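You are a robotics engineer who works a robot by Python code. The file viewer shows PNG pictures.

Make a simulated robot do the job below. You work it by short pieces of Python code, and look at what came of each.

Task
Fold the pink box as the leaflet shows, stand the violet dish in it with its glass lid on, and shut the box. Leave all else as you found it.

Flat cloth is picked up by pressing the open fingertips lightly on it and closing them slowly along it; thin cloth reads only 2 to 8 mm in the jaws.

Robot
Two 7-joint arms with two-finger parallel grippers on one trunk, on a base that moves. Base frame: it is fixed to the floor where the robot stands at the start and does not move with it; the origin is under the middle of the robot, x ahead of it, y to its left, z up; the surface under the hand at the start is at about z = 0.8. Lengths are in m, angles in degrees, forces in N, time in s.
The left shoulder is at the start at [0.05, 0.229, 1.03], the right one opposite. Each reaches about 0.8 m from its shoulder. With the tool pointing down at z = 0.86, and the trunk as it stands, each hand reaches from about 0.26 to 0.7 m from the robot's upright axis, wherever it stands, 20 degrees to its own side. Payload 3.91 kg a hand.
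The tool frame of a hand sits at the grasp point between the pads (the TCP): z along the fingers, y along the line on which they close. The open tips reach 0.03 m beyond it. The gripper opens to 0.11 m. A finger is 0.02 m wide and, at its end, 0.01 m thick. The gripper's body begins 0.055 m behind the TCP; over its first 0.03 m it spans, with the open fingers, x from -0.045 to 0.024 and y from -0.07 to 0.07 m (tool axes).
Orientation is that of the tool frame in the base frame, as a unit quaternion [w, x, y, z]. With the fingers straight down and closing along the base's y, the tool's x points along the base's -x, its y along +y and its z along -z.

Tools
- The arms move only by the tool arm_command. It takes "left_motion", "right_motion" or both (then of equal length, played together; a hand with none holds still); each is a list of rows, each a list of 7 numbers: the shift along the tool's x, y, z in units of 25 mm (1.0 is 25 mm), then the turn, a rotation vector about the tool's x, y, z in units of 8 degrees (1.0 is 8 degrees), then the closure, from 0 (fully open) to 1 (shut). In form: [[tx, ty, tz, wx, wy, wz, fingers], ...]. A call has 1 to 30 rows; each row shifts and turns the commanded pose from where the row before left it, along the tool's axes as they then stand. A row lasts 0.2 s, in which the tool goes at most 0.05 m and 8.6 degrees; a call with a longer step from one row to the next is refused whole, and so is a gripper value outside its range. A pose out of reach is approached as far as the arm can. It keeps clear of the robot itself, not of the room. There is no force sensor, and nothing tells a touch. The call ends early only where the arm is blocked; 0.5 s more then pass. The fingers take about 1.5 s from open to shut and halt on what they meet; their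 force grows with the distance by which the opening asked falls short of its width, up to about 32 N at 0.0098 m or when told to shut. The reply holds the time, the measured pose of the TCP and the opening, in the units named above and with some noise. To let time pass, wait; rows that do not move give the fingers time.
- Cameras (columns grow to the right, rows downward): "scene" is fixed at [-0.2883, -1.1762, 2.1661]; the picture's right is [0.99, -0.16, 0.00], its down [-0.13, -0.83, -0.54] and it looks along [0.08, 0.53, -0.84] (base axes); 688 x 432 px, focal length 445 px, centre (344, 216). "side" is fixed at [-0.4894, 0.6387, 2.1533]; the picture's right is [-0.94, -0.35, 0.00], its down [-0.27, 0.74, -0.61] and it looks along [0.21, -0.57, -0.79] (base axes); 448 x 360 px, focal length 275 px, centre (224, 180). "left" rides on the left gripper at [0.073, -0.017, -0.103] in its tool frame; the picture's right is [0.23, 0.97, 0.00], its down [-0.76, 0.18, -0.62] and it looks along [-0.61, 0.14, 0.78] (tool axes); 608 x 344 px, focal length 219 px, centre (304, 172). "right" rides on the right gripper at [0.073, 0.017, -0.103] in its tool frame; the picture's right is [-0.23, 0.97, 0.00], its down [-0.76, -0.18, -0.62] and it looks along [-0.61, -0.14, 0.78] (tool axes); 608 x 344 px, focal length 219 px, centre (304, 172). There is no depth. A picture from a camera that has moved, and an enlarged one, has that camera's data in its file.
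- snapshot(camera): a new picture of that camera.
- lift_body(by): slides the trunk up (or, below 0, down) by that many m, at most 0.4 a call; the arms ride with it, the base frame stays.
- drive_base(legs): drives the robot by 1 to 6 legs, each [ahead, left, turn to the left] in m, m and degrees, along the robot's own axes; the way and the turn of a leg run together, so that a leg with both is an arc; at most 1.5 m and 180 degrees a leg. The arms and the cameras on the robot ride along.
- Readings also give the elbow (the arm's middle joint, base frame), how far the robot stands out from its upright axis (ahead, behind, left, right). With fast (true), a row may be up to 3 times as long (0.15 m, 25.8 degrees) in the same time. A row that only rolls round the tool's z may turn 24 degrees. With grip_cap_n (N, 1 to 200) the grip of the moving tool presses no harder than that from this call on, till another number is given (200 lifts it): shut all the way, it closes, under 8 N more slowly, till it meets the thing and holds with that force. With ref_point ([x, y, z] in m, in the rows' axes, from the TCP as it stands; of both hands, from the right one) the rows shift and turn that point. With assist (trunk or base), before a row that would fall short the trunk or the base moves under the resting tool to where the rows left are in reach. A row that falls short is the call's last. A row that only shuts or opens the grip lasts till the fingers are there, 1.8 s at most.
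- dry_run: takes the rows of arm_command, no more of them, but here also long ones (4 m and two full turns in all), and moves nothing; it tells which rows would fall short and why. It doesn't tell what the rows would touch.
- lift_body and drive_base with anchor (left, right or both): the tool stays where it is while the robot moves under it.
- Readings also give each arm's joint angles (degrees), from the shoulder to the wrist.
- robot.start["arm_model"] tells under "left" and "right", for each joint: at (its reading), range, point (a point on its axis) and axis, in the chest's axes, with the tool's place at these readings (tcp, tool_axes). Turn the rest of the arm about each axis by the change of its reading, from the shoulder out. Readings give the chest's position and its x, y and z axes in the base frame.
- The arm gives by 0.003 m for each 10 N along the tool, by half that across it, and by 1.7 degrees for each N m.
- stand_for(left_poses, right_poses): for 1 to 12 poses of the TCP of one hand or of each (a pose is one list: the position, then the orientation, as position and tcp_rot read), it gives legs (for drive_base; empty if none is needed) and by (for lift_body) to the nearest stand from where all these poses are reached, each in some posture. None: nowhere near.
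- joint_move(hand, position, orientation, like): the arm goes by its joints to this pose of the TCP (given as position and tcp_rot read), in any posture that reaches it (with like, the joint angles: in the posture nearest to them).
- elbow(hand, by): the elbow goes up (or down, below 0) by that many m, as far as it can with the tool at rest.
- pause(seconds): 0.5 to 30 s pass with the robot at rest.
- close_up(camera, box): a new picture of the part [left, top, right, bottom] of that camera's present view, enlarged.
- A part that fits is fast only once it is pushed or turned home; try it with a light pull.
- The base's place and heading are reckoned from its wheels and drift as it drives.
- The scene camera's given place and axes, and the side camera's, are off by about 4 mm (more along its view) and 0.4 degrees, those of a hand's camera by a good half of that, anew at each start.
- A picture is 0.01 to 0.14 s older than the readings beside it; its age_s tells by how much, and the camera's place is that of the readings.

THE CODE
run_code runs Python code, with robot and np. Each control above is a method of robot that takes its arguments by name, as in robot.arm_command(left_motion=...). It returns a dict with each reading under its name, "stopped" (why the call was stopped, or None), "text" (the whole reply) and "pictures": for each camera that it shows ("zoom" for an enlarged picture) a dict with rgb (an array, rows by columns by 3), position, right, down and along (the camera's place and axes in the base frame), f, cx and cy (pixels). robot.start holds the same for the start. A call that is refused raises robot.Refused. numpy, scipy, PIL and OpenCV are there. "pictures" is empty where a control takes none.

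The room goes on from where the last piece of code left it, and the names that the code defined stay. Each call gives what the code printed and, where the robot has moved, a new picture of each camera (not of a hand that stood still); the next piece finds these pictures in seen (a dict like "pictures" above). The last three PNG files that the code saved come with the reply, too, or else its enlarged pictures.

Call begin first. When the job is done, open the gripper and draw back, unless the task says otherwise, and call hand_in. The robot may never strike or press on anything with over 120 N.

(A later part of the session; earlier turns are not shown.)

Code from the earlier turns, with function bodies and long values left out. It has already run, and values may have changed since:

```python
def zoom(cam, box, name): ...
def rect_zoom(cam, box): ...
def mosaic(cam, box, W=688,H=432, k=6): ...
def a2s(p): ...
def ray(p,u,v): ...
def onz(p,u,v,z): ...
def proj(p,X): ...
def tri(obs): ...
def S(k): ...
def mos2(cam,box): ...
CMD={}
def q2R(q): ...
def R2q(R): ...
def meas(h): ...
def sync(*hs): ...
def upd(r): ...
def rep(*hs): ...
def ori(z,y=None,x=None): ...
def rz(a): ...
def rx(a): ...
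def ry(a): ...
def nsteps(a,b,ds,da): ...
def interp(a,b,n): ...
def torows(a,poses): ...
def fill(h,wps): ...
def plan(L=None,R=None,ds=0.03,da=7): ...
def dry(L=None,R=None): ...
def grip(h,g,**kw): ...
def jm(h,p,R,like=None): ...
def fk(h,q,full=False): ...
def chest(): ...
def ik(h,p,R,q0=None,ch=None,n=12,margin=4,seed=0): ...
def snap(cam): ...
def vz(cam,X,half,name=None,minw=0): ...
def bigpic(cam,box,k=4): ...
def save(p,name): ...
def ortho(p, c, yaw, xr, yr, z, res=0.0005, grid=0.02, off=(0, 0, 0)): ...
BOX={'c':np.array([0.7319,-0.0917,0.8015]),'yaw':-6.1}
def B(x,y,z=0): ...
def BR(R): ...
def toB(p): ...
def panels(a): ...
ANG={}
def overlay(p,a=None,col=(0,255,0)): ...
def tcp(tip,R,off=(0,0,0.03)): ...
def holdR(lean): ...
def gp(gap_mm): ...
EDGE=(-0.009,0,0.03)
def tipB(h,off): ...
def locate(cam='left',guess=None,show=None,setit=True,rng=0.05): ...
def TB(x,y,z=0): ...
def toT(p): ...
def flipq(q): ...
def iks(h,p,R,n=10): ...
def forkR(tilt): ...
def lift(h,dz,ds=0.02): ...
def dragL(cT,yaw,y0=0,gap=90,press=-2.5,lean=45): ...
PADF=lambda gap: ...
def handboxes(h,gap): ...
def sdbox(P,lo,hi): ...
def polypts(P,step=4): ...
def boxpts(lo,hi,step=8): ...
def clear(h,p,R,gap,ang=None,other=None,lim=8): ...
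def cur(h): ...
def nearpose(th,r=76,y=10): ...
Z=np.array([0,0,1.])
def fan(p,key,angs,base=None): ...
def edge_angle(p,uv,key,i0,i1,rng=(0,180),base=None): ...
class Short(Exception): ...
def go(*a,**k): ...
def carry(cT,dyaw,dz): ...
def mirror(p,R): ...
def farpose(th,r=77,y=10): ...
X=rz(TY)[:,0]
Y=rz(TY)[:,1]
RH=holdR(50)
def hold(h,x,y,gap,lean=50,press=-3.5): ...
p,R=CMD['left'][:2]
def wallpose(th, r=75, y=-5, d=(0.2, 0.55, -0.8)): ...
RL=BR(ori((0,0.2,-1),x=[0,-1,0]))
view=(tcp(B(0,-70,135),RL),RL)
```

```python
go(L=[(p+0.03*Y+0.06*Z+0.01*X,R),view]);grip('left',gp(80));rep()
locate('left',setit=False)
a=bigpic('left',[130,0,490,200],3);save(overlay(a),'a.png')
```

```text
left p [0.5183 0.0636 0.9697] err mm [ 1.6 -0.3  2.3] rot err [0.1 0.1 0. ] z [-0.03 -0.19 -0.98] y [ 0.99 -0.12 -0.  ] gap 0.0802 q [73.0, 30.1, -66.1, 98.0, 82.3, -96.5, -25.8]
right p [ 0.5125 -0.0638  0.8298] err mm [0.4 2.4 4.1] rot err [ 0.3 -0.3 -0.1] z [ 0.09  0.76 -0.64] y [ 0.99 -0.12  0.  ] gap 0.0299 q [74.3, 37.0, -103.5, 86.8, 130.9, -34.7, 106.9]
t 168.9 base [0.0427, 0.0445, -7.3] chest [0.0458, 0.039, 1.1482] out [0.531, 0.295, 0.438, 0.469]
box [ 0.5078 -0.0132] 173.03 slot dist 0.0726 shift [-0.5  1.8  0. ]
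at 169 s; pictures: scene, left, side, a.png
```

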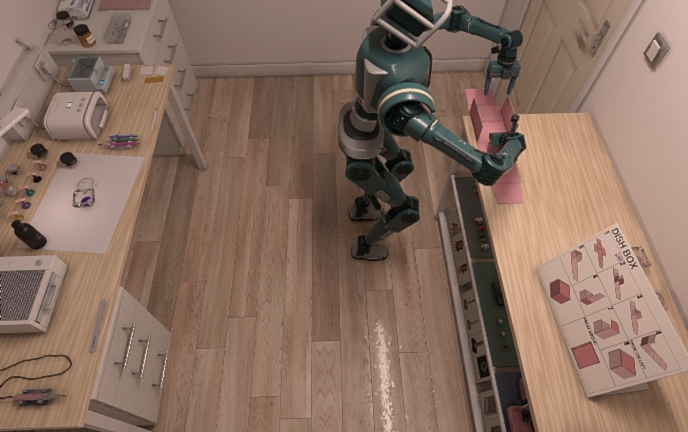

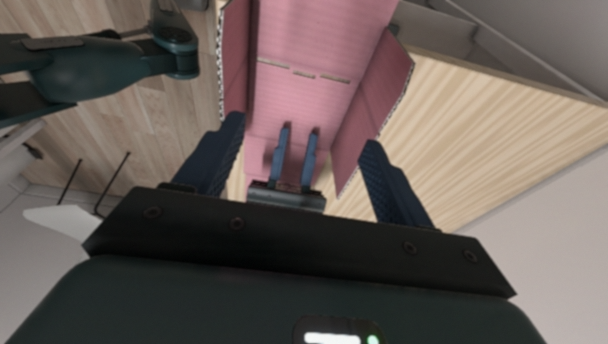

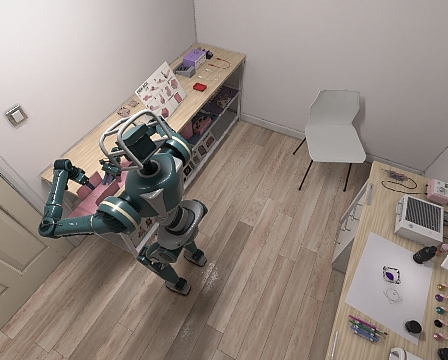

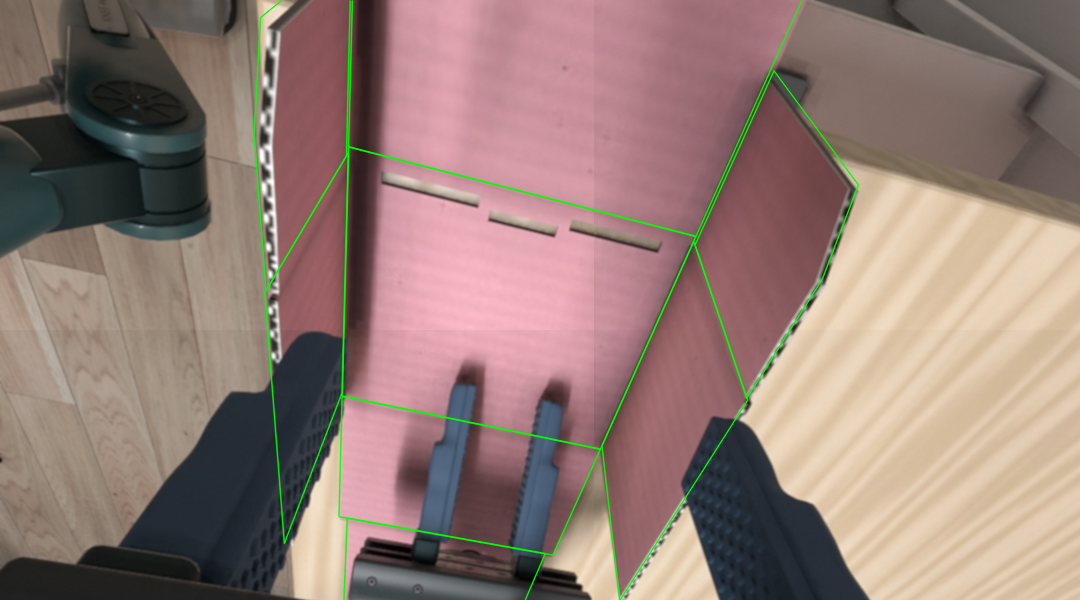

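```python
ANG.update(far=90,near=87)
hold('right',14,38,30)
grip('left',1)
q=wallpose(74)
go(L=[(q[0]+0.065*Z,q[1]),q]);
go(L=[wallpose(t) for t in (85,100,110,120,128)],ds=0.01)
save(fan(snap('right'),'near',(120,125,130,135)),'a.png')
go(L=[wallpose(t) for t in (115,100,85,74)],ds=0.012);upd(robot.pause(seconds=0.5))
locate('right')
save(fan(snap('right'),'near',(80,85,90,95)),'b.png');rep()
```

```text
box [ 0.5079 -0.0102] 173.18 slot dist 0.0747 shift [-0.2 -1.2  0. ]
left p [ 0.6167 -0.0034  0.8935] err mm [ 0.9 -0.6 -2.2] rot err [ 0.1  0.2 -0.1] z [-0.27 -0.52 -0.81] y [ 0.96 -0.12 -0.25] gap 0.0 q [68.4, 10.1, -59.4, 46.0, 92.3, -86.9, -56.5]
right p [ 0.4856 -0.064   0.8305] err mm [-1.3  0.5  4.8] rot err [ 0.1 -0.2  0.2] z [ 0.09  0.76 -0.64] y [ 0.99 -0.12  0.  ] gap 0.0299 q [75.2, 40.0, -106.2, 93.4, 128.6, -31.0, 109.6]
t 180.9 base [0.0427, 0.0445, -7.3] chest [0.0474, 0.0394, 1.1479] out [0.661, 0.295, 0.34, 0.483]
at 181 s; pictures: scene, right, left, side, a.png, b.png
```

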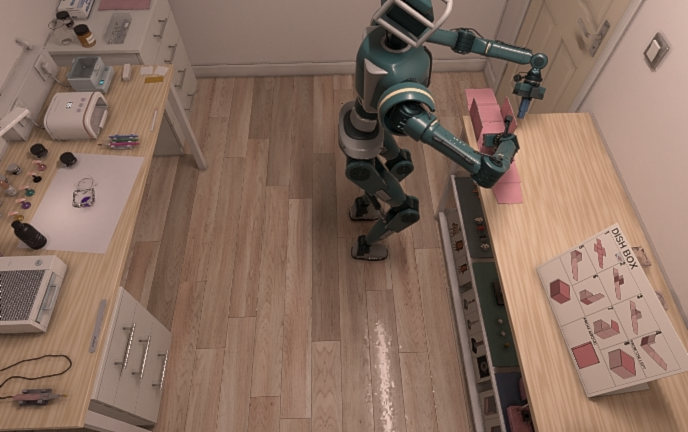

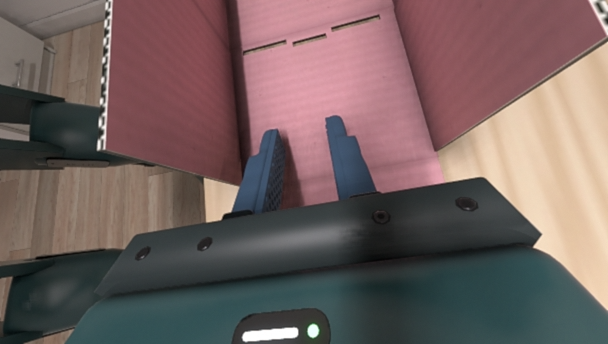

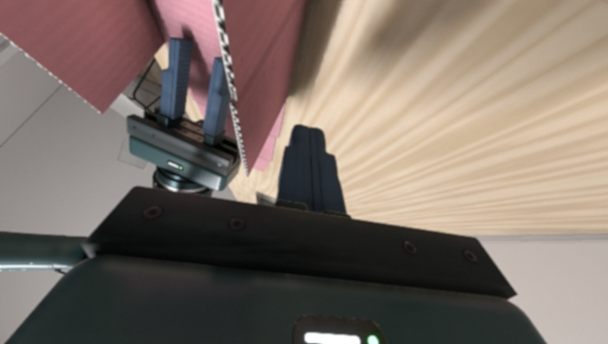

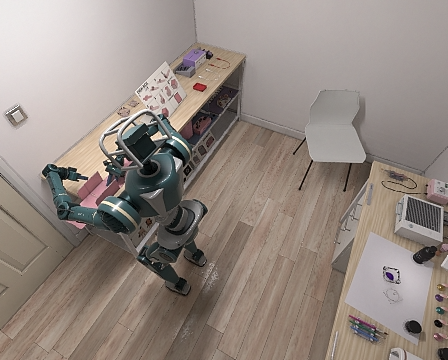

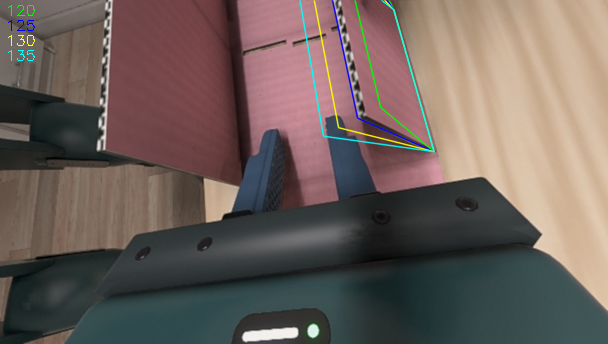

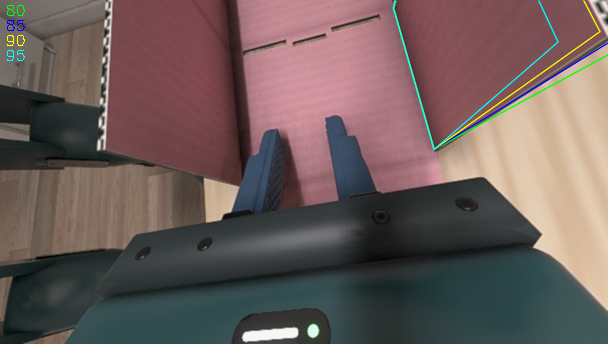

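```python
go(L=[wallpose(t) for t in (85,100,110,120,128,131.5)],ds=0.01)
save(fan(snap('right'),'near',(120,125,130,135)),'a.png')
go(L=[wallpose(t) for t in (115,100,85,76)],ds=0.012)
lift('left',0.06)
def earpose(side,a,r=36,z=45,xw=67.5,yh=-58):
    # side -1: box -X ear; +1: +X ear. a: fold angle
    Rz=rz(-side*a);R=BR(Rz@ori((0,0,-1),x=(0,-1,0)))
    tip=np.array([side*xw,yh,z])+Rz@[0,-r,0]
    return tcp(B(*tip),R),R
q=earpose(-1,0,z=115)
go(L=[(q[0],q[1],gp(40))])
hold('right',0,38,85)
locate('right');locate('left',setit=False)
a=bigpic('left',[130,0,490,200],3);ANG['near']=90;save(overlay(a),'b.png');rep()
for t in (0,45,90,130): print(t,clear('left',*earpose(-1,t),3,{**ANG,'nearear':t},cur('right')))
```

```text
box [ 0.5066 -0.0113] 173.27 slot dist 0.0744 shift [1.1 1.2 0. ]
box [ 0.5086 -0.0135] 173.17 slot dist 0.0732 shift [-2.2  2.   0. ]
left p [0.5869 0.0753 0.9481] err mm [0.9 0.2 0.1] rot err [-0.1  0.2  0. ] z [-0. -0. -1.] y [ 0.99 -0.12 -0.  ] gap 0.0399 q [78.0, 22.1, -72.8, 77.9, 76.6, -99.8, -36.6]
right p [ 0.5005 -0.0639  0.83  ] err mm [-0.8  1.1  4.3] rot err [ 0.  -0.   0.2] z [ 0.09  0.76 -0.64] y [ 0.99 -0.12  0.  ] gap 0.0846 q [74.5, 38.3, -104.2, 89.7, 129.2, -33.4, 108.8]
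t 190.3 base [0.0427, 0.0445, -7.3] chest [0.0464, 0.0387, 1.1474] out [0.588, 0.295, 0.398, 0.475]
0 ['nearear:fm0=1']
45 ['nearear:fm0=1']
90 ['nearear:fm0=1']
130 ['near:fm2=7', 'nearear:fp0=1', 'Ocam:cam=18']
at 190 s; pictures: scene, right, left, side, a.png, b.png
```

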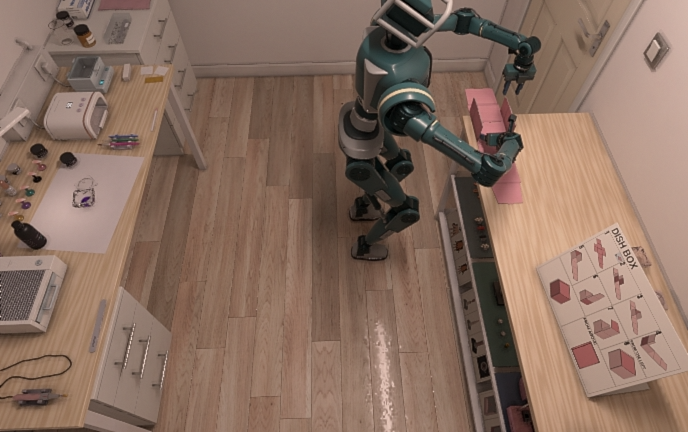

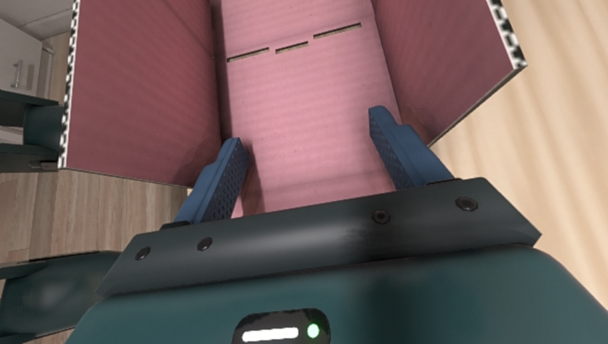

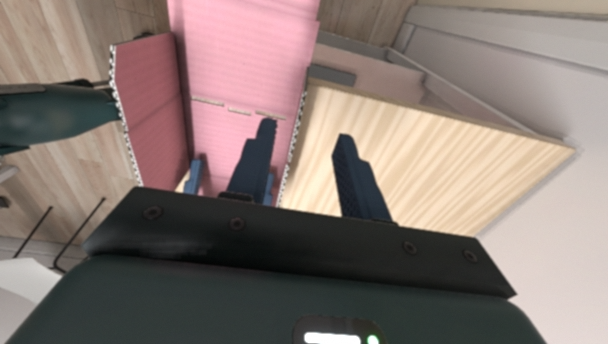

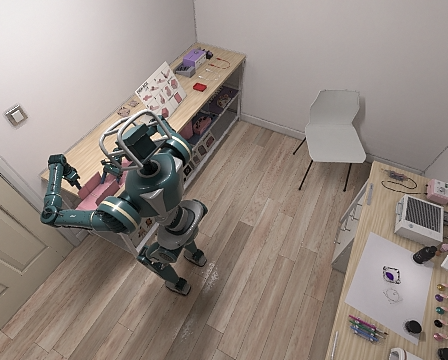

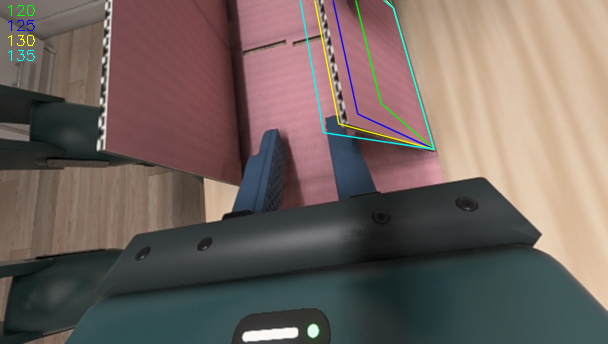

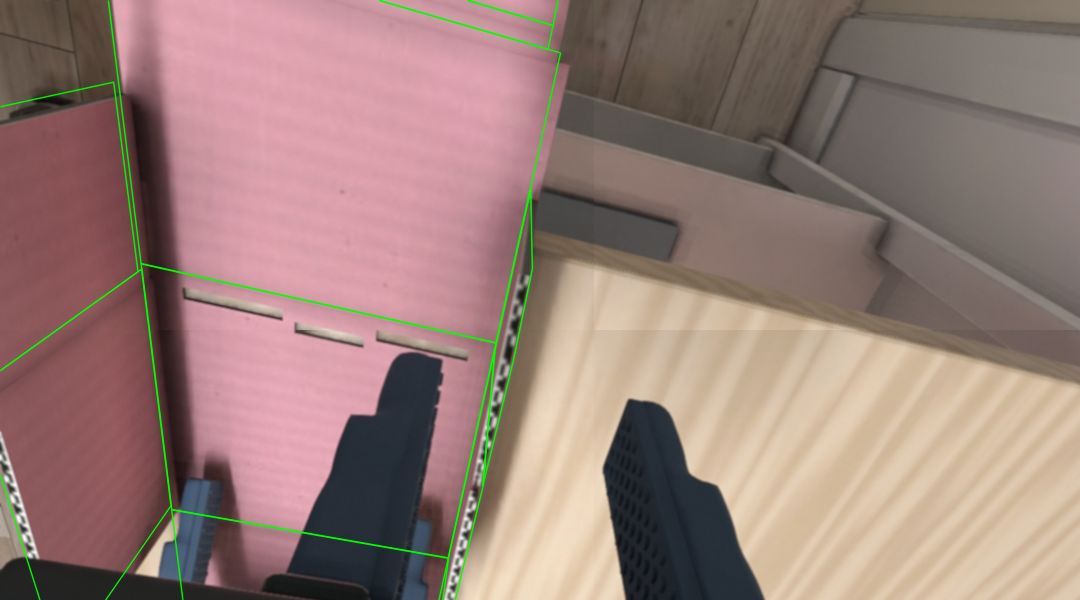

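```python
locate('left')
print(toB(onz(a,519,300,0.803+0.094)),toB(onz(a,470,500,0.803+0.094)))
go(L=[earpose(-1,0,xw=66.5)],ds=0.015)
grip('left',1,grip_cap_n=10);rep('left')
go(L=[earpose(-1,t,xw=66.5) for t in range(10,91,10)],ds=0.01,da=5);rep()
save(overlay(snap('right'),{**ANG,'nearear':90}),'a.png');save(overlay(snap('left'),{**ANG,'nearear':90}),'b.png')
```

```text
box [ 0.5086 -0.0135] 173.17 slot dist 0.0732 shift [-2.2  2.   0. ]
[ -62.5 -115.1   94. ] [-62.  -54.1  94. ]
left p [0.5866 0.0715 0.8768] err mm [ 0.8 -0.5 -1.2] rot err [-0.1  0.3  0. ] z [-0.01 -0.   -1.  ] y [ 0.99 -0.12 -0.01] gap 0.0026 q [71.9, 21.5, -76.4, 75.8, 72.4, -92.4, -37.8]
t 195.0 base [0.0427, 0.0445, -7.3] chest [0.0452, 0.0394, 1.1495] out [0.588, 0.295, 0.394, 0.475]
left p [0.5465 0.04   0.877 ] err mm [ 0.7 -0.5 -1. ] rot err [ 0.1 -0.1 -0.1] z [ 0.  0. -1.] y [0.12 0.99 0.  ] gap 0.0026 q [65.6, 18.3, -69.6, 83.1, 65.2, -98.5, 59.0]
right p [ 0.5006 -0.0641  0.83  ] err mm [-0.7  0.9  4.3] rot err [ 0.2 -0.1  0.3] z [ 0.09  0.76 -0.64] y [ 0.99 -0.11  0.  ] gap 0.0846 q [74.3, 38.3, -104.1, 89.6, 129.3, -33.4, 108.6]
t 199.0 base [0.0427, 0.0445, -7.3] chest [0.0451, 0.0395, 1.1496] out [0.543, 0.295, 0.378, 0.475]
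at 199 s; pictures: scene, left, side, a.png, b.png
```

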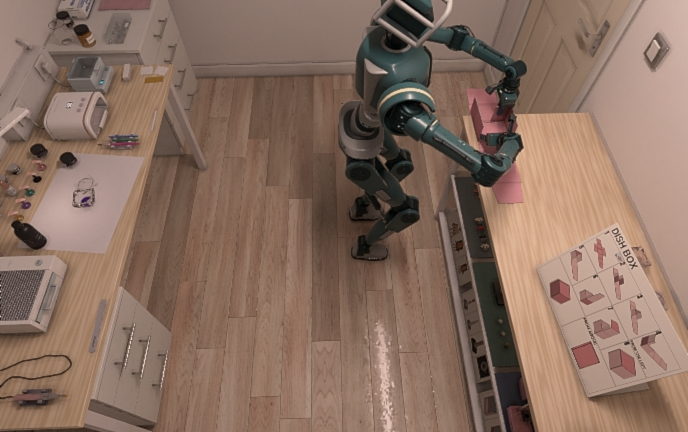

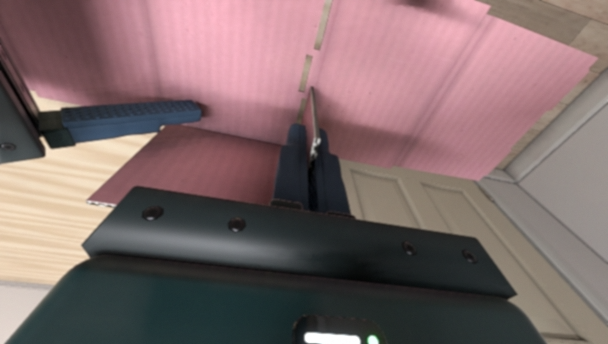

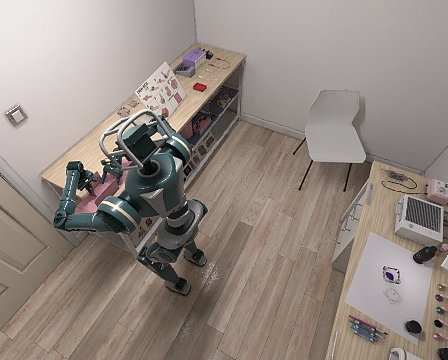

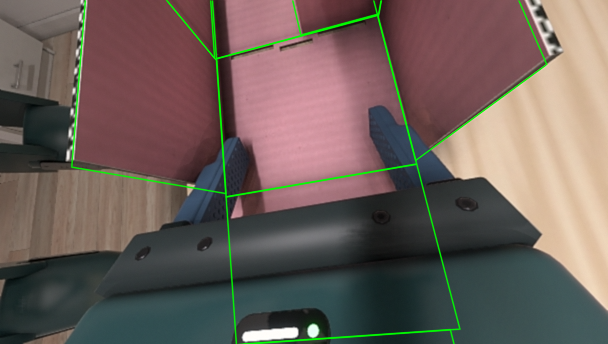

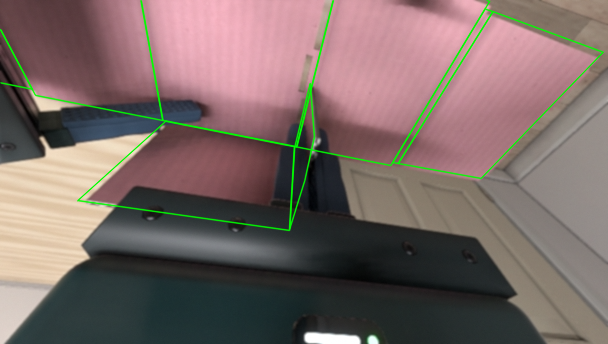

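```python
go(L=[earpose(-1,t,xw=66.5) for t in (100,110,120,132)],ds=0.01,da=5);rep('left')
save(overlay(snap('right'),{**ANG,'nearear':132}),'a.png')
go(L=[earpose(-1,t,xw=66.5) for t in (120,105,92)],ds=0.01,da=6)
grip('left',gp(36));lift('left',0.075)
ANG['nearear']=90
locate('left',setit=False);locate('right',setit=False)
a=bigpic('left',[100,0,460,200],3);save(overlay(a),'b.png')
```

```text
left p [0.5532 0.0167 0.8779] err mm [ 1.1  1.2 -0.1] rot err [ 0.1  0.3 -0. ] z [-0.01  0.   -1.  ] y [-0.58  0.82  0.01] gap 0.0026 q [63.1, 12.0, -64.2, 77.3, 59.7, -101.8, 98.4]
t 201.5 base [0.0427, 0.0445, -7.3] chest [0.0453, 0.0394, 1.1496] out [0.562, 0.295, 0.347, 0.475]
slot pairs found 0 0
slot pairs found 0 1
at 206 s; pictures: scene, left, side, a.png, b.png
```

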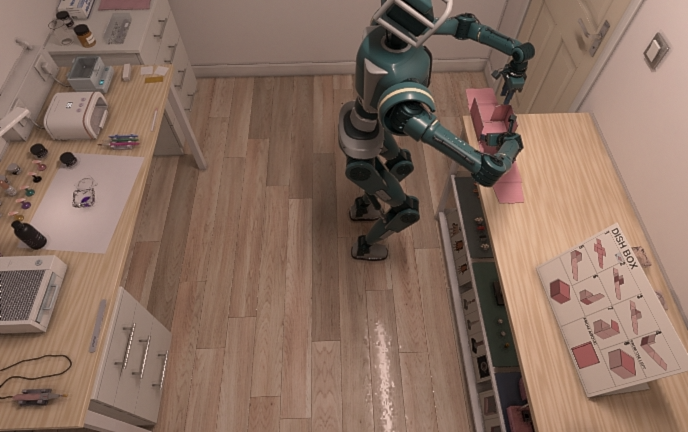

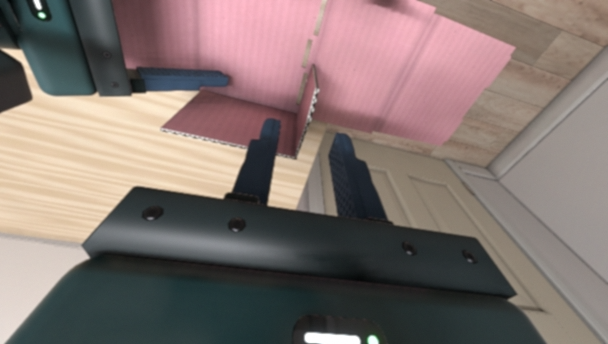

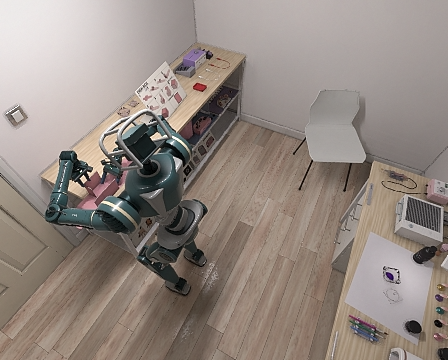

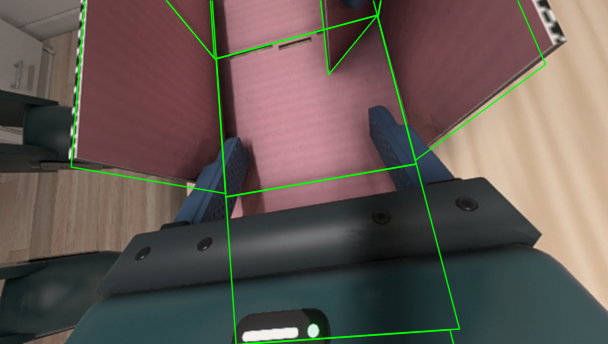

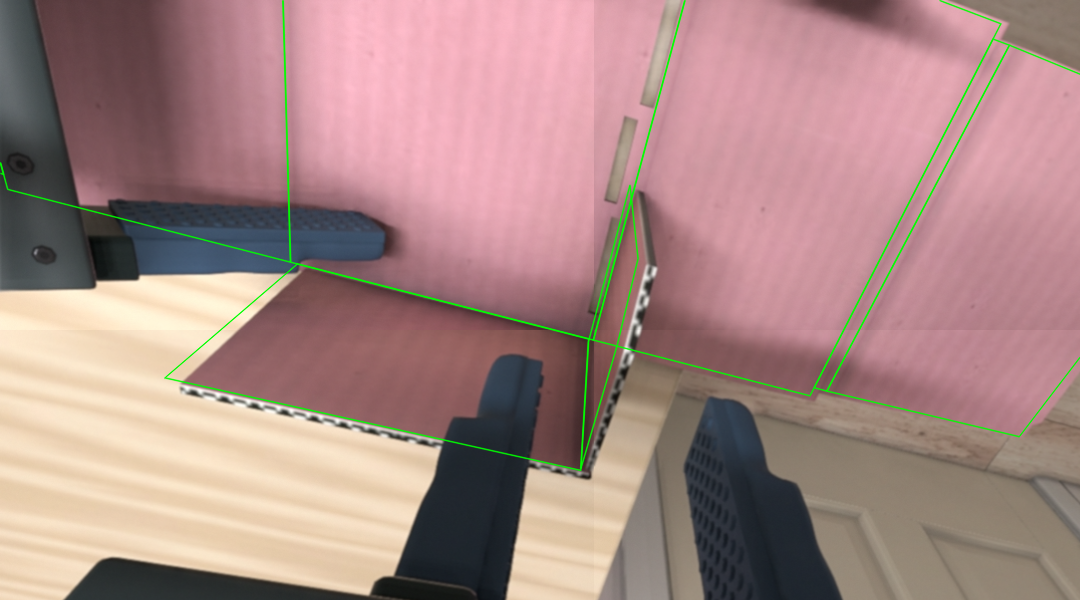

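```python
ANG['nearear']=88
BOX['c']=B(-1,-2,0)
q=earpose(1,0,z=118)
go(L=[(q[0],q[1],gp(40))]);rep('left')
locate('left',setit=False)
a=bigpic('left',[130,0,490,200],3);save(overlay(a),'a.png');save(a,'b.png')
```

```text
left p [0.452  0.0904 0.9523] err mm [-2.   0.6  1.3] rot err [ 0.1 -0.1 -0.1] z [ 0.  0. -1.] y [ 0.99 -0.12  0.  ] gap 0.0398 q [77.1, 34.0, -76.8, 113.1, 82.3, -99.4, -12.7]
t 209.0 base [0.0427, 0.0445, -7.3] chest [0.0462, 0.0377, 1.1513] out [0.521, 0.295, 0.449, 0.474]
slot pairs found 0 0
at 209 s; pictures: scene, left, side, a.png, b.png
```

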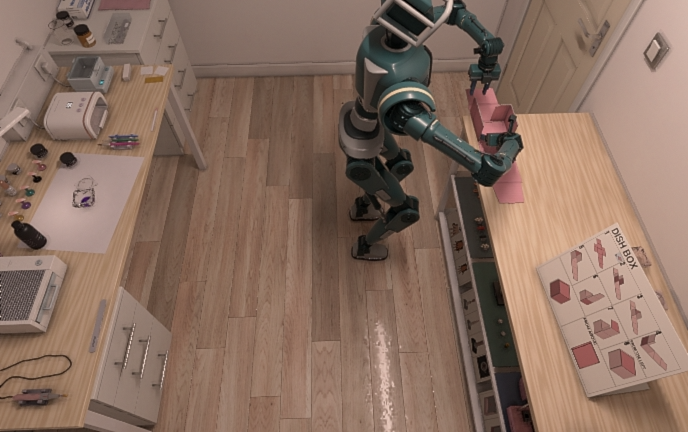

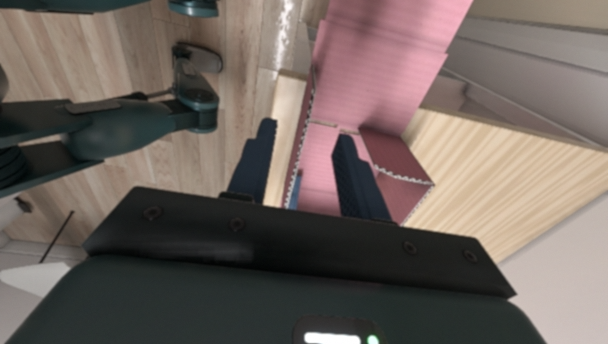

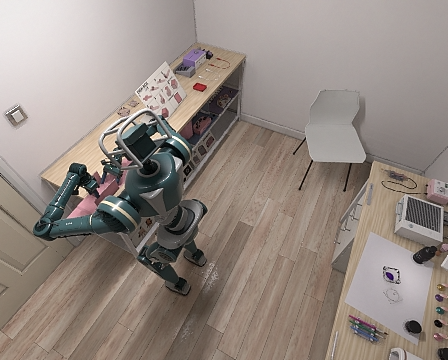

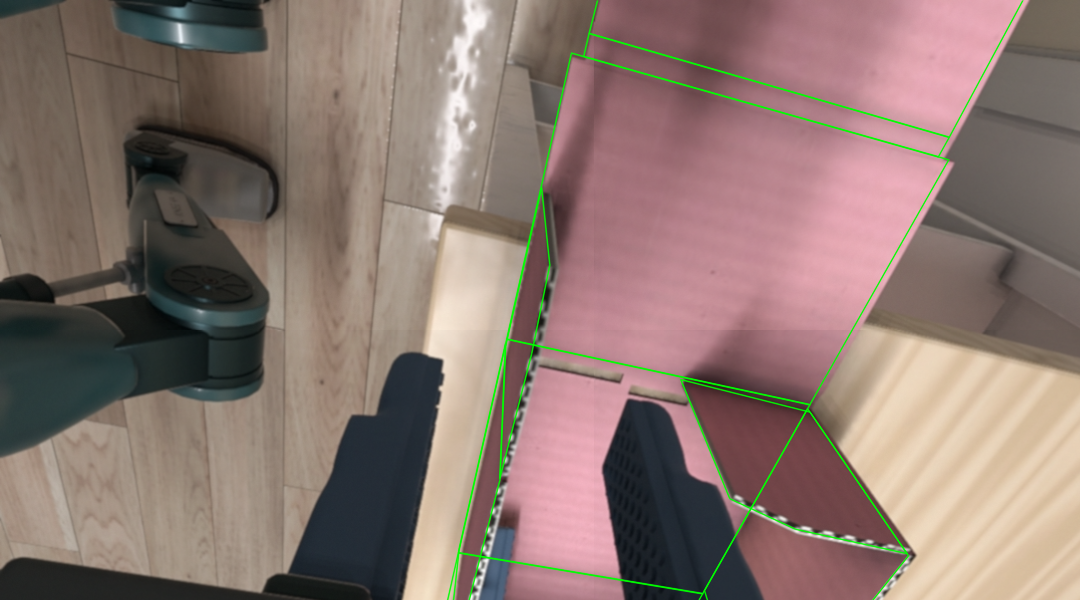

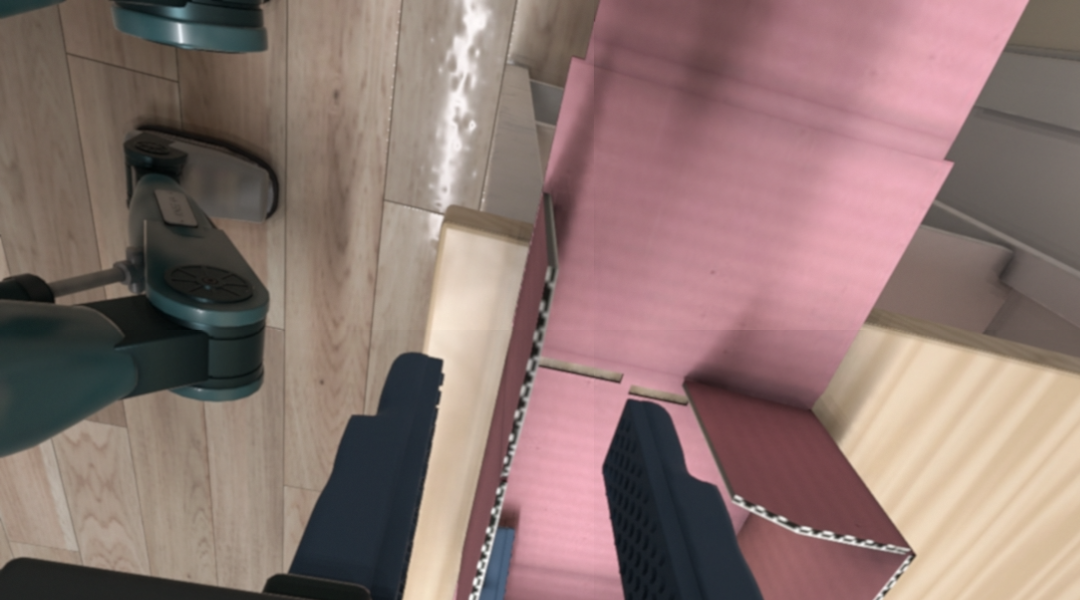

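```python
for t in (0,45,90,133): print(t,clear('left',*earpose(1,t),3,{**ANG,'farear':t},cur('right')))
dry(L=[earpose(1,t,xw=66.5) for t in (0,45,90,133)])
go(L=[earpose(1,0,xw=66.5)],ds=0.015)
grip('left',1,grip_cap_n=10);rep('left')
go(L=[earpose(1,t,xw=66.5) for t in list(range(10,131,10))+[133]],ds=0.01,da=5);rep()
save(overlay(snap('right'),{**ANG,'farear':133}),'a.png')
go(L=[earpose(1,t,xw=66.5) for t in (120,105,92)],ds=0.01,da=6)
grip('left',gp(36));lift('left',0.075)
ANG['farear']=89
a=bigpic('left',[100,0,460,200],3);save(overlay(a),'b.png')
```

```text
0 ['farear:fp0=1']
45 ['farear:fp0=1']
90 ['farear:fp0=1']
133 ['far:fp1=6', 'farear:fm0=1']
every row is in reach
left p [0.4564 0.0902 0.8807] err mm [1.4 0.6 2.7] rot err [-0.1 -0.1  0.1] z [ 0. -0. -1.] y [ 0.99 -0.12  0.  ] gap 0.0024 q [69.8, 34.1, -81.7, 110.4, 73.3, -92.7, -14.9]
t 215.0 base [0.0427, 0.0445, -7.3] chest [0.0462, 0.0377, 1.1513] out [0.521, 0.295, 0.447, 0.474]
left p [0.4736 0.0239 0.88  ] err mm [-0.3 -2.5  2. ] rot err [0.  0.1 0.1] z [-0.  0. -1.] y [-0.76 -0.65  0.  ] gap 0.0024 q [78.3, 22.0, -90.4, 98.4, 78.7, -86.9, -145.9]
right p [ 0.5006 -0.0643  0.83  ] err mm [-0.7  0.7  4.3] rot err [ 0.2 -0.1  0.3] z [ 0.09  0.76 -0.64] y [ 0.99 -0.11  0.  ] gap 0.0846 q [74.2, 38.2, -104.1, 89.5, 129.3, -33.4, 108.4]
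t 220.8 base [0.0427, 0.0445, -7.3] chest [0.0465, 0.0384, 1.1501] out [0.521, 0.295, 0.38, 0.475]
at 225 s; pictures: scene, left, side, a.png, b.png
```

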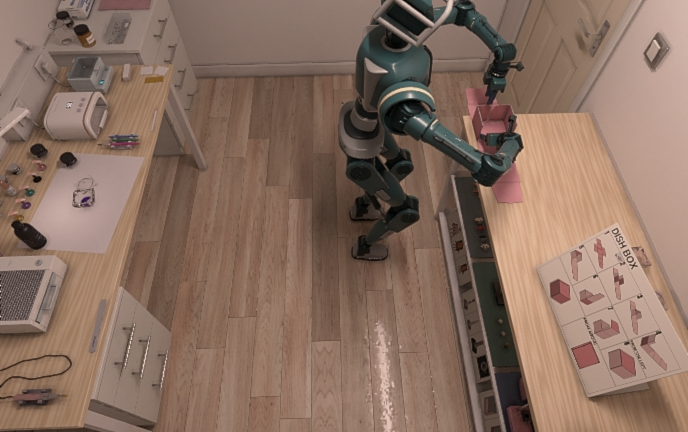

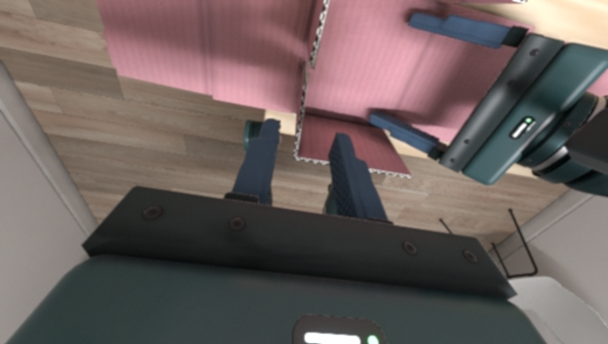

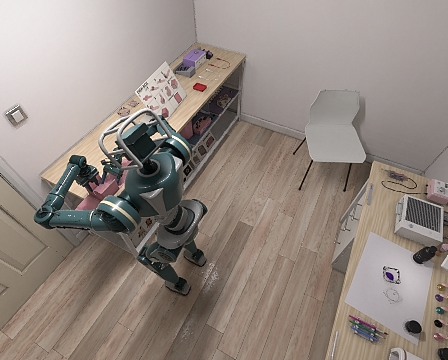

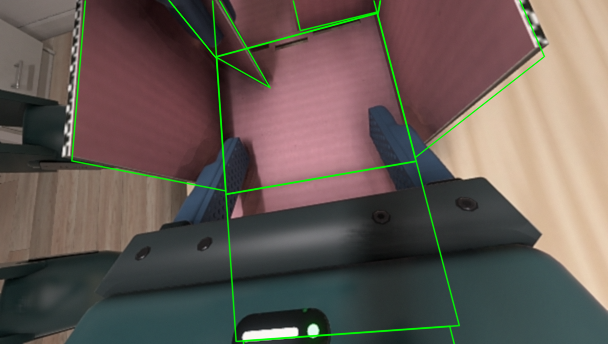

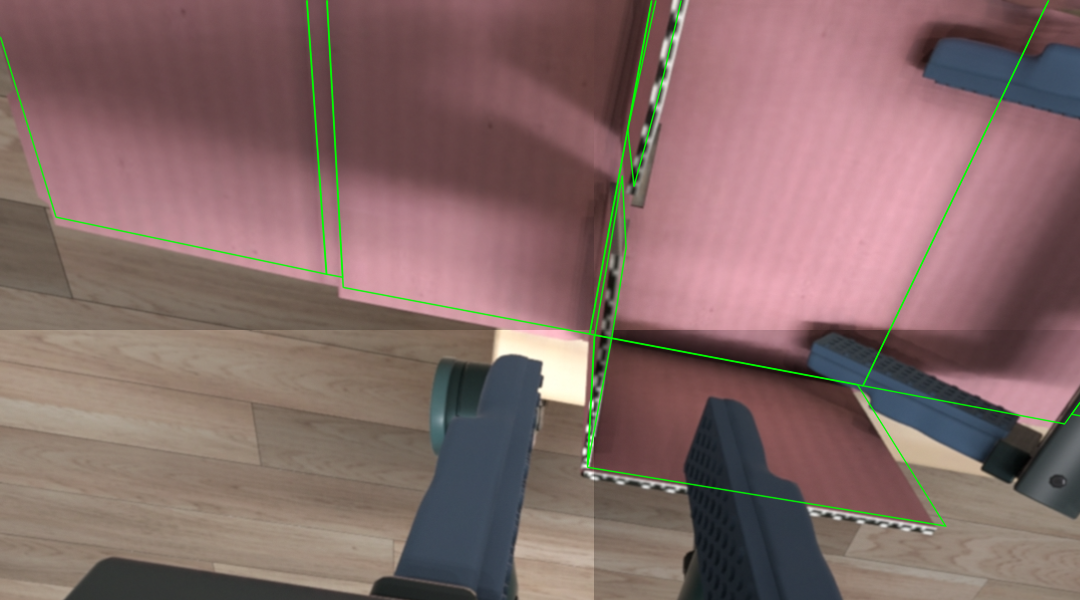

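```python
ANG.update(farear=87,nearear=88)
def rollR(b):
    b=np.radians(b);return ori((0,np.cos(b),-np.sin(b)),x=(1,0,0))
def yup(b): b=np.radians(b);return np.array([0,np.sin(b),np.cos(b)])
def rollpose(b,rho=50,yo=-63.5,x=0,dg=0):
    g=2*(rho*np.cos(np.radians(b))+4.5*np.sin(np.radians(b)))+dg
    tip=np.array([x,yo,97-rho])+yup(b)*g/2;R=BR(rollR(b))
    return tcp(B(*tip),R),R,gp(g)
def uppose(Y_,Z_,b,g=98):
    tip=np.array([0,Y_,Z_])-yup(b)*g/2;R=BR(rollR(b));return tcp(B(*tip),R),R,gp(g)
e=rollpose(15);U=toB(e[0]+e[1]@[0,0,0.03])+yup(15)*49.5;print(U)
ph1=[uppose(-232,-36,22)]
for psi,r in ((0,172),(15,168),(30,164),(45,160),(60,156),(75,152),(88,148)):
    ph1.append(uppose(-60-r*np.cos(np.radians(psi)),r*np.sin(np.radians(psi))-12*np.cos(np.radians(psi)),22-7*psi/88))
for q,psi in zip(ph1,(0,0,15,30,45,60,75,88)):
    print(psi,toB(q[0]),clear('left',q[0],q[1],98,{**ANG,'front':psi},cur('right')))
for b in (15,30,45,60,75,90):
    q=rollpose(b);print(b,toB(q[0]),clear('left',q[0],q[1],110*(1-q[2]),{**ANG,'front':90,'strip':b,'inner':b},cur('right')),clear('right',*cur('right'),{**ANG,'front':90,'strip':b,'inner':b}))
iks('left',*ph1[0][:2],n=5);print();iks('left',*rollpose(15)[:2],n=4)
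pre=[(B(0,-150,190),BR(rollR(90)@rz(90).T@np.eye(3)),gp(98))]
print(CMD['left'][1].round(2),BR(rollR(90)).round(2))
```

```text
[  0.     -37.8885 142.6133]
0 [  -0.  -278.2  -70.2] ['inner:fm1=7']
0 [  -0.  -278.2  -46.2] ['inner:fm0=-3']
15 [   0.  -267.7   -3.3] ['inner:fm1=-8']
30 [   0.  -246.7   35.5] ['inner:fm1=-3']
45 [   0.  -217.1   67.6] ['inner:fm0=-2']
60 [   0.  -181.2   91.2] ['inner:fm0=-3']
75 [   0.  -141.7  104.9] ['inner:fm0=-3']
88 [   0.  -106.8  107.9] ['inner:fm0=-2']
15 [  0.  -79.7 102.5] ['farear:fp0=2', 'nearear:fp0=3', 'front:fp0=4', 'inner:fm0=2'] ['base:fp0=-3', 'far:fm1=5', 'table:fp0=-2']
30 [  0.  -66.7 101.4] ['farear:fp0=2', 'nearear:fp0=3', 'front:fp0=4', 'inner:fm0=1'] ['base:fp0=-3', 'far:fm1=5', 'table:fp0=-2']
45 [  0.  -57.5  95.5] ['farear:fp0=2', 'nearear:fp0=3', 'front:fp0=4', 'inner:fm0=1'] ['base:fp0=-3', 'far:fm1=5', 'table:fp0=-2']
60 [ -0.  -53.5  87.4] ['farear:fp0=2', 'nearear:fp0=3', 'front:fp0=4', 'inner:fm0=0'] ['base:fp0=-3', 'far:fm1=5', 'table:fp0=-2']
75 [  0.  -54.6  80.5] ['farear:fp0=2', 'nearear:fp0=3', 'front:fp0=4', 'inner:fm0=-0'] ['base:fp0=-3', 'far:fm1=5', 'table:fp0=-2']
90 [ -0. -59.  77.] ['farear:fp1=2', 'nearear:fp0=3', 'front:fp1=3', 'strip:fm1=-0', 'inner:fm1=-0'] ['base:fp0=-3', 'far:fm1=5', 'table:fp0=-2']
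   [  67.   36. -143.   39.   28.   81.  126.] [0.375 0.403 1.035] flip [-152.  -81.  -54.]
   [  66.   11.  139.   39.  -74. -104.  -64.] [0.401 0.299 1.014] flip [106. 104. 116.]
   [ 31.  33. -26.  39. -70.  92. 154.] [0.296 0.402 0.935] flip [110. -92. -26.]

   [  34.   40.  -43.   90.  -59.   60. -168.] [0.298 0.426 0.954] flip [121. -60.  12.]
   [  98.   36. -143.   90.   37.   49.  129.] [0.401 0.401 1.173] flip [-143.  -49.  -51.]
[[ 0.99 -0.15  0.  ]
 [-0.15 -0.99  0.  ]
 [ 0.    0.   -1.  ]] [[-0.99  0.12 -0.  ]
 [ 0.12  0.99 -0.  ]
 [ 0.   -0.   -1.  ]]
at 225 s; pictures: none, as the robot has not moved
```

```python
p,R=CMD['left'][:2]
app=[(B(0,-140,170),rz(90)@R,gp(98)),(B(0,-220,150),BR(rollR(75))),uppose(-285,70,30),uppose(-283,-30,24),ph1[0]]
dry(L=app+ph1[1:]+[rollpose(b) for b in (15,45,90)])
go(L=app[:3]);rep('left')
go(L=app[3:],ds=0.015);rep()
save(overlay(snap('left')),'a.png')
```

```text
every row is in reach
left p [0.5477 0.3215 0.8461] err mm [-2.   0.   0.5] rot err [-0.4  0.1 -0.2] z [-0.11 -0.86 -0.49] y [ 0.06  0.49 -0.87] gap 0.098 q [46.4, 60.1, -61.8, 63.1, 138.1, -80.9, -16.1]
t 232.7 base [0.0427, 0.0445, -7.3] chest [0.0467, 0.0392, 1.1505] out [0.521, 0.295, 0.559, 0.474]
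left p [0.5413 0.2663 0.7339] err mm [-1.6  1.7  1.1] rot err [ 0.   0.  -0.1] z [-0.11 -0.92 -0.38] y [ 0.04  0.37 -0.93] gap 0.098 q [39.7, 41.3, -60.9, 40.3, 139.9, -82.7, -31.3]
right p [ 0.5004 -0.0642  0.8299] err mm [-0.9  0.8  4.2] rot err [ 0.2 -0.1  0.3] z [ 0.09  0.76 -0.64] y [ 0.99 -0.11  0.  ] gap 0.0846 q [75.0, 38.1, -105.3, 89.5, 130.6, -32.9, 107.7]
t 235.5 base [0.0427, 0.0445, -7.3] chest [0.0459, 0.039, 1.1502] out [0.521, 0.295, 0.512, 0.474]
at 235 s; pictures: scene, left, side, a.png
```

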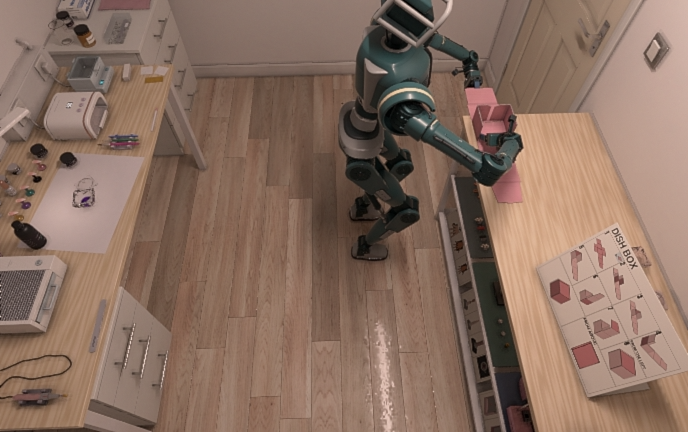

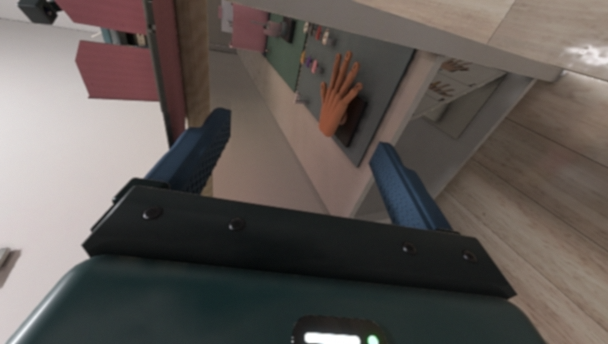

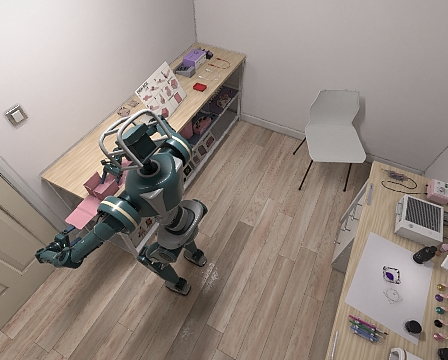

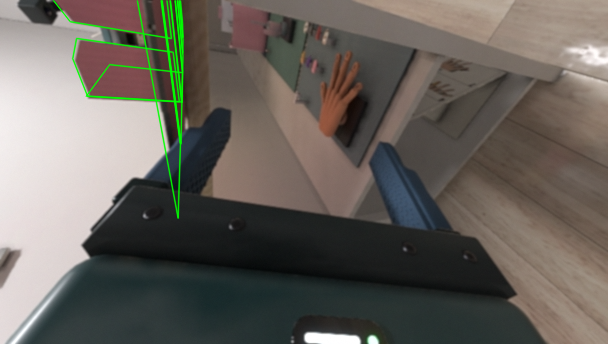

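```python
go(L=ph1[1:5],ds=0.012);rep()
save(overlay(snap('left'),{**ANG,'front':45}),'a.png');save(overlay(vz('scene',B(0,-60,60),0.2),{**ANG,'front':45}),'b.png');save(overlay(snap('right'),{**ANG,'front':45}),'c.png')
```

```text
left p [0.5357 0.2039 0.8707] err mm [ 0.1 -0.   0.1] rot err [-0.2  0.2  0. ] z [-0.11 -0.94 -0.31] y [ 0.03  0.31 -0.95] gap 0.0979 q [43.2, 55.8, -60.7, 77.3, 144.5, -68.1, -10.1]
right p [ 0.5004 -0.0643  0.8299] err mm [-0.9  0.7  4.2] rot err [ 0.2 -0.1  0.3] z [ 0.09  0.76 -0.64] y [ 0.99 -0.11  0.  ] gap 0.0846 q [74.9, 38.1, -105.2, 89.5, 130.7, -32.9, 107.6]
t 238.8 base [0.0427, 0.0445, -7.3] chest [0.0458, 0.0389, 1.1496] out [0.521, 0.295, 0.543, 0.474]
at 239 s; pictures: scene, left, side, a.png, b.png, c.png
```

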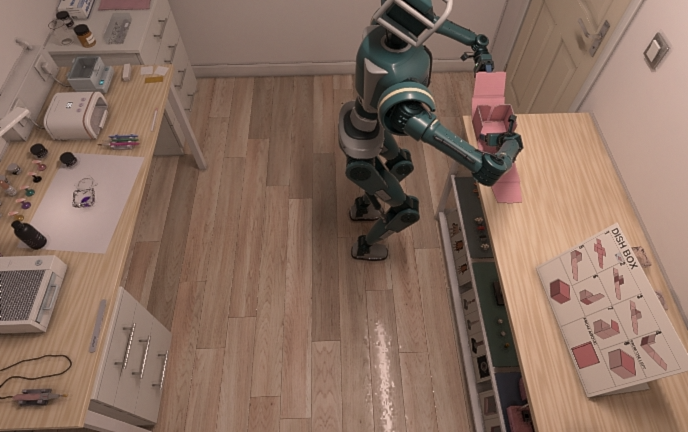

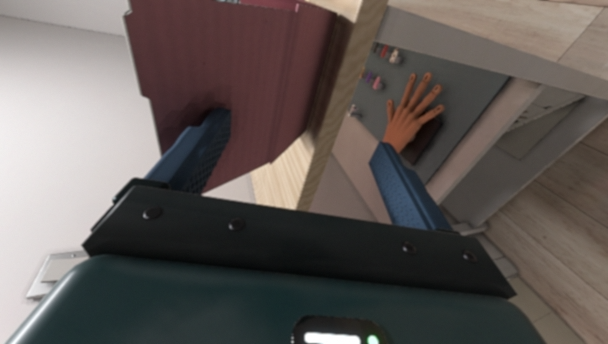

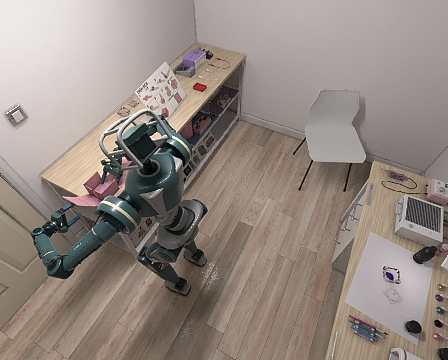

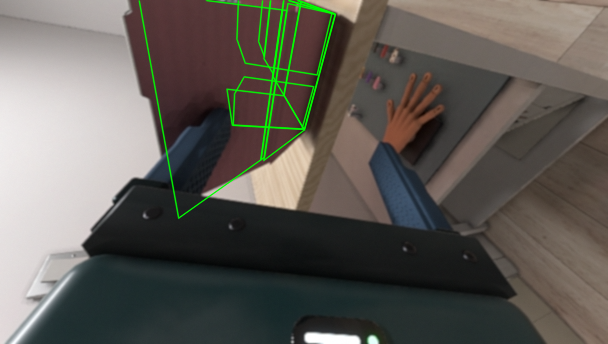

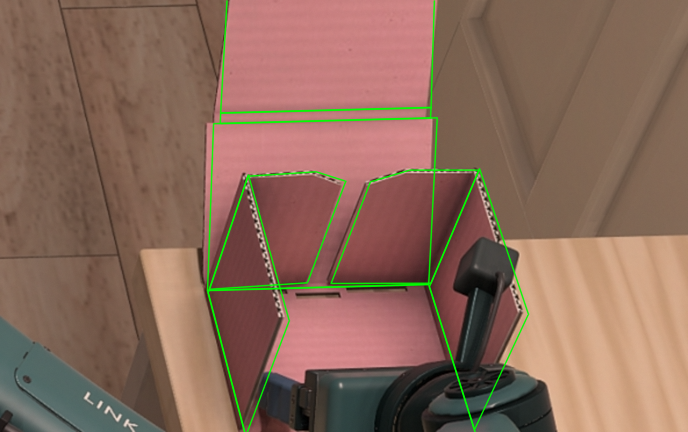

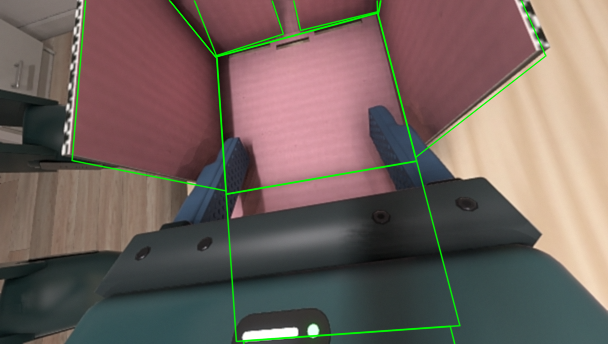

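```python
go(L=ph1[5:],ds=0.012);rep('left')
save(vz('scene',B(0,-60,80),0.2),'a.png')
go(L=[rollpose(15,yo=-66)],ds=0.008);rep('left')
A4={**ANG,'front':90,'strip':15,'inner':15}
save(overlay(snap('left'),A4),'b.png');save(overlay(vz('scene',B(0,-60,80),0.2),A4),'c.png')
```

```text
left p [0.5245 0.0943 0.9125] err mm [ 2.  -0.2  1.6] rot err [ 0.1  0.1 -0. ] z [-0.12 -0.96 -0.26] y [ 0.03  0.26 -0.97] gap 0.098 q [46.9, 49.4, -62.4, 89.4, 140.1, -54.1, 2.1]
t 242.0 base [0.0427, 0.0445, -7.3] chest [0.0462, 0.0392, 1.1494] out [0.521, 0.295, 0.524, 0.474]
left p [0.5204 0.0711 0.9073] err mm [0.8 1.1 1.8] rot err [-0.2  0.1 -0. ] z [-0.12 -0.96 -0.26] y [ 0.03  0.25 -0.97] gap 0.0993 q [47.7, 46.9, -64.7, 89.6, 139.5, -51.0, 2.4]
t 243.1 base [0.0427, 0.0445, -7.3] chest [0.0461, 0.039, 1.149] out [0.521, 0.295, 0.515, 0.475]
at 243 s; pictures: scene, left, side, a.png, b.png, c.png
```

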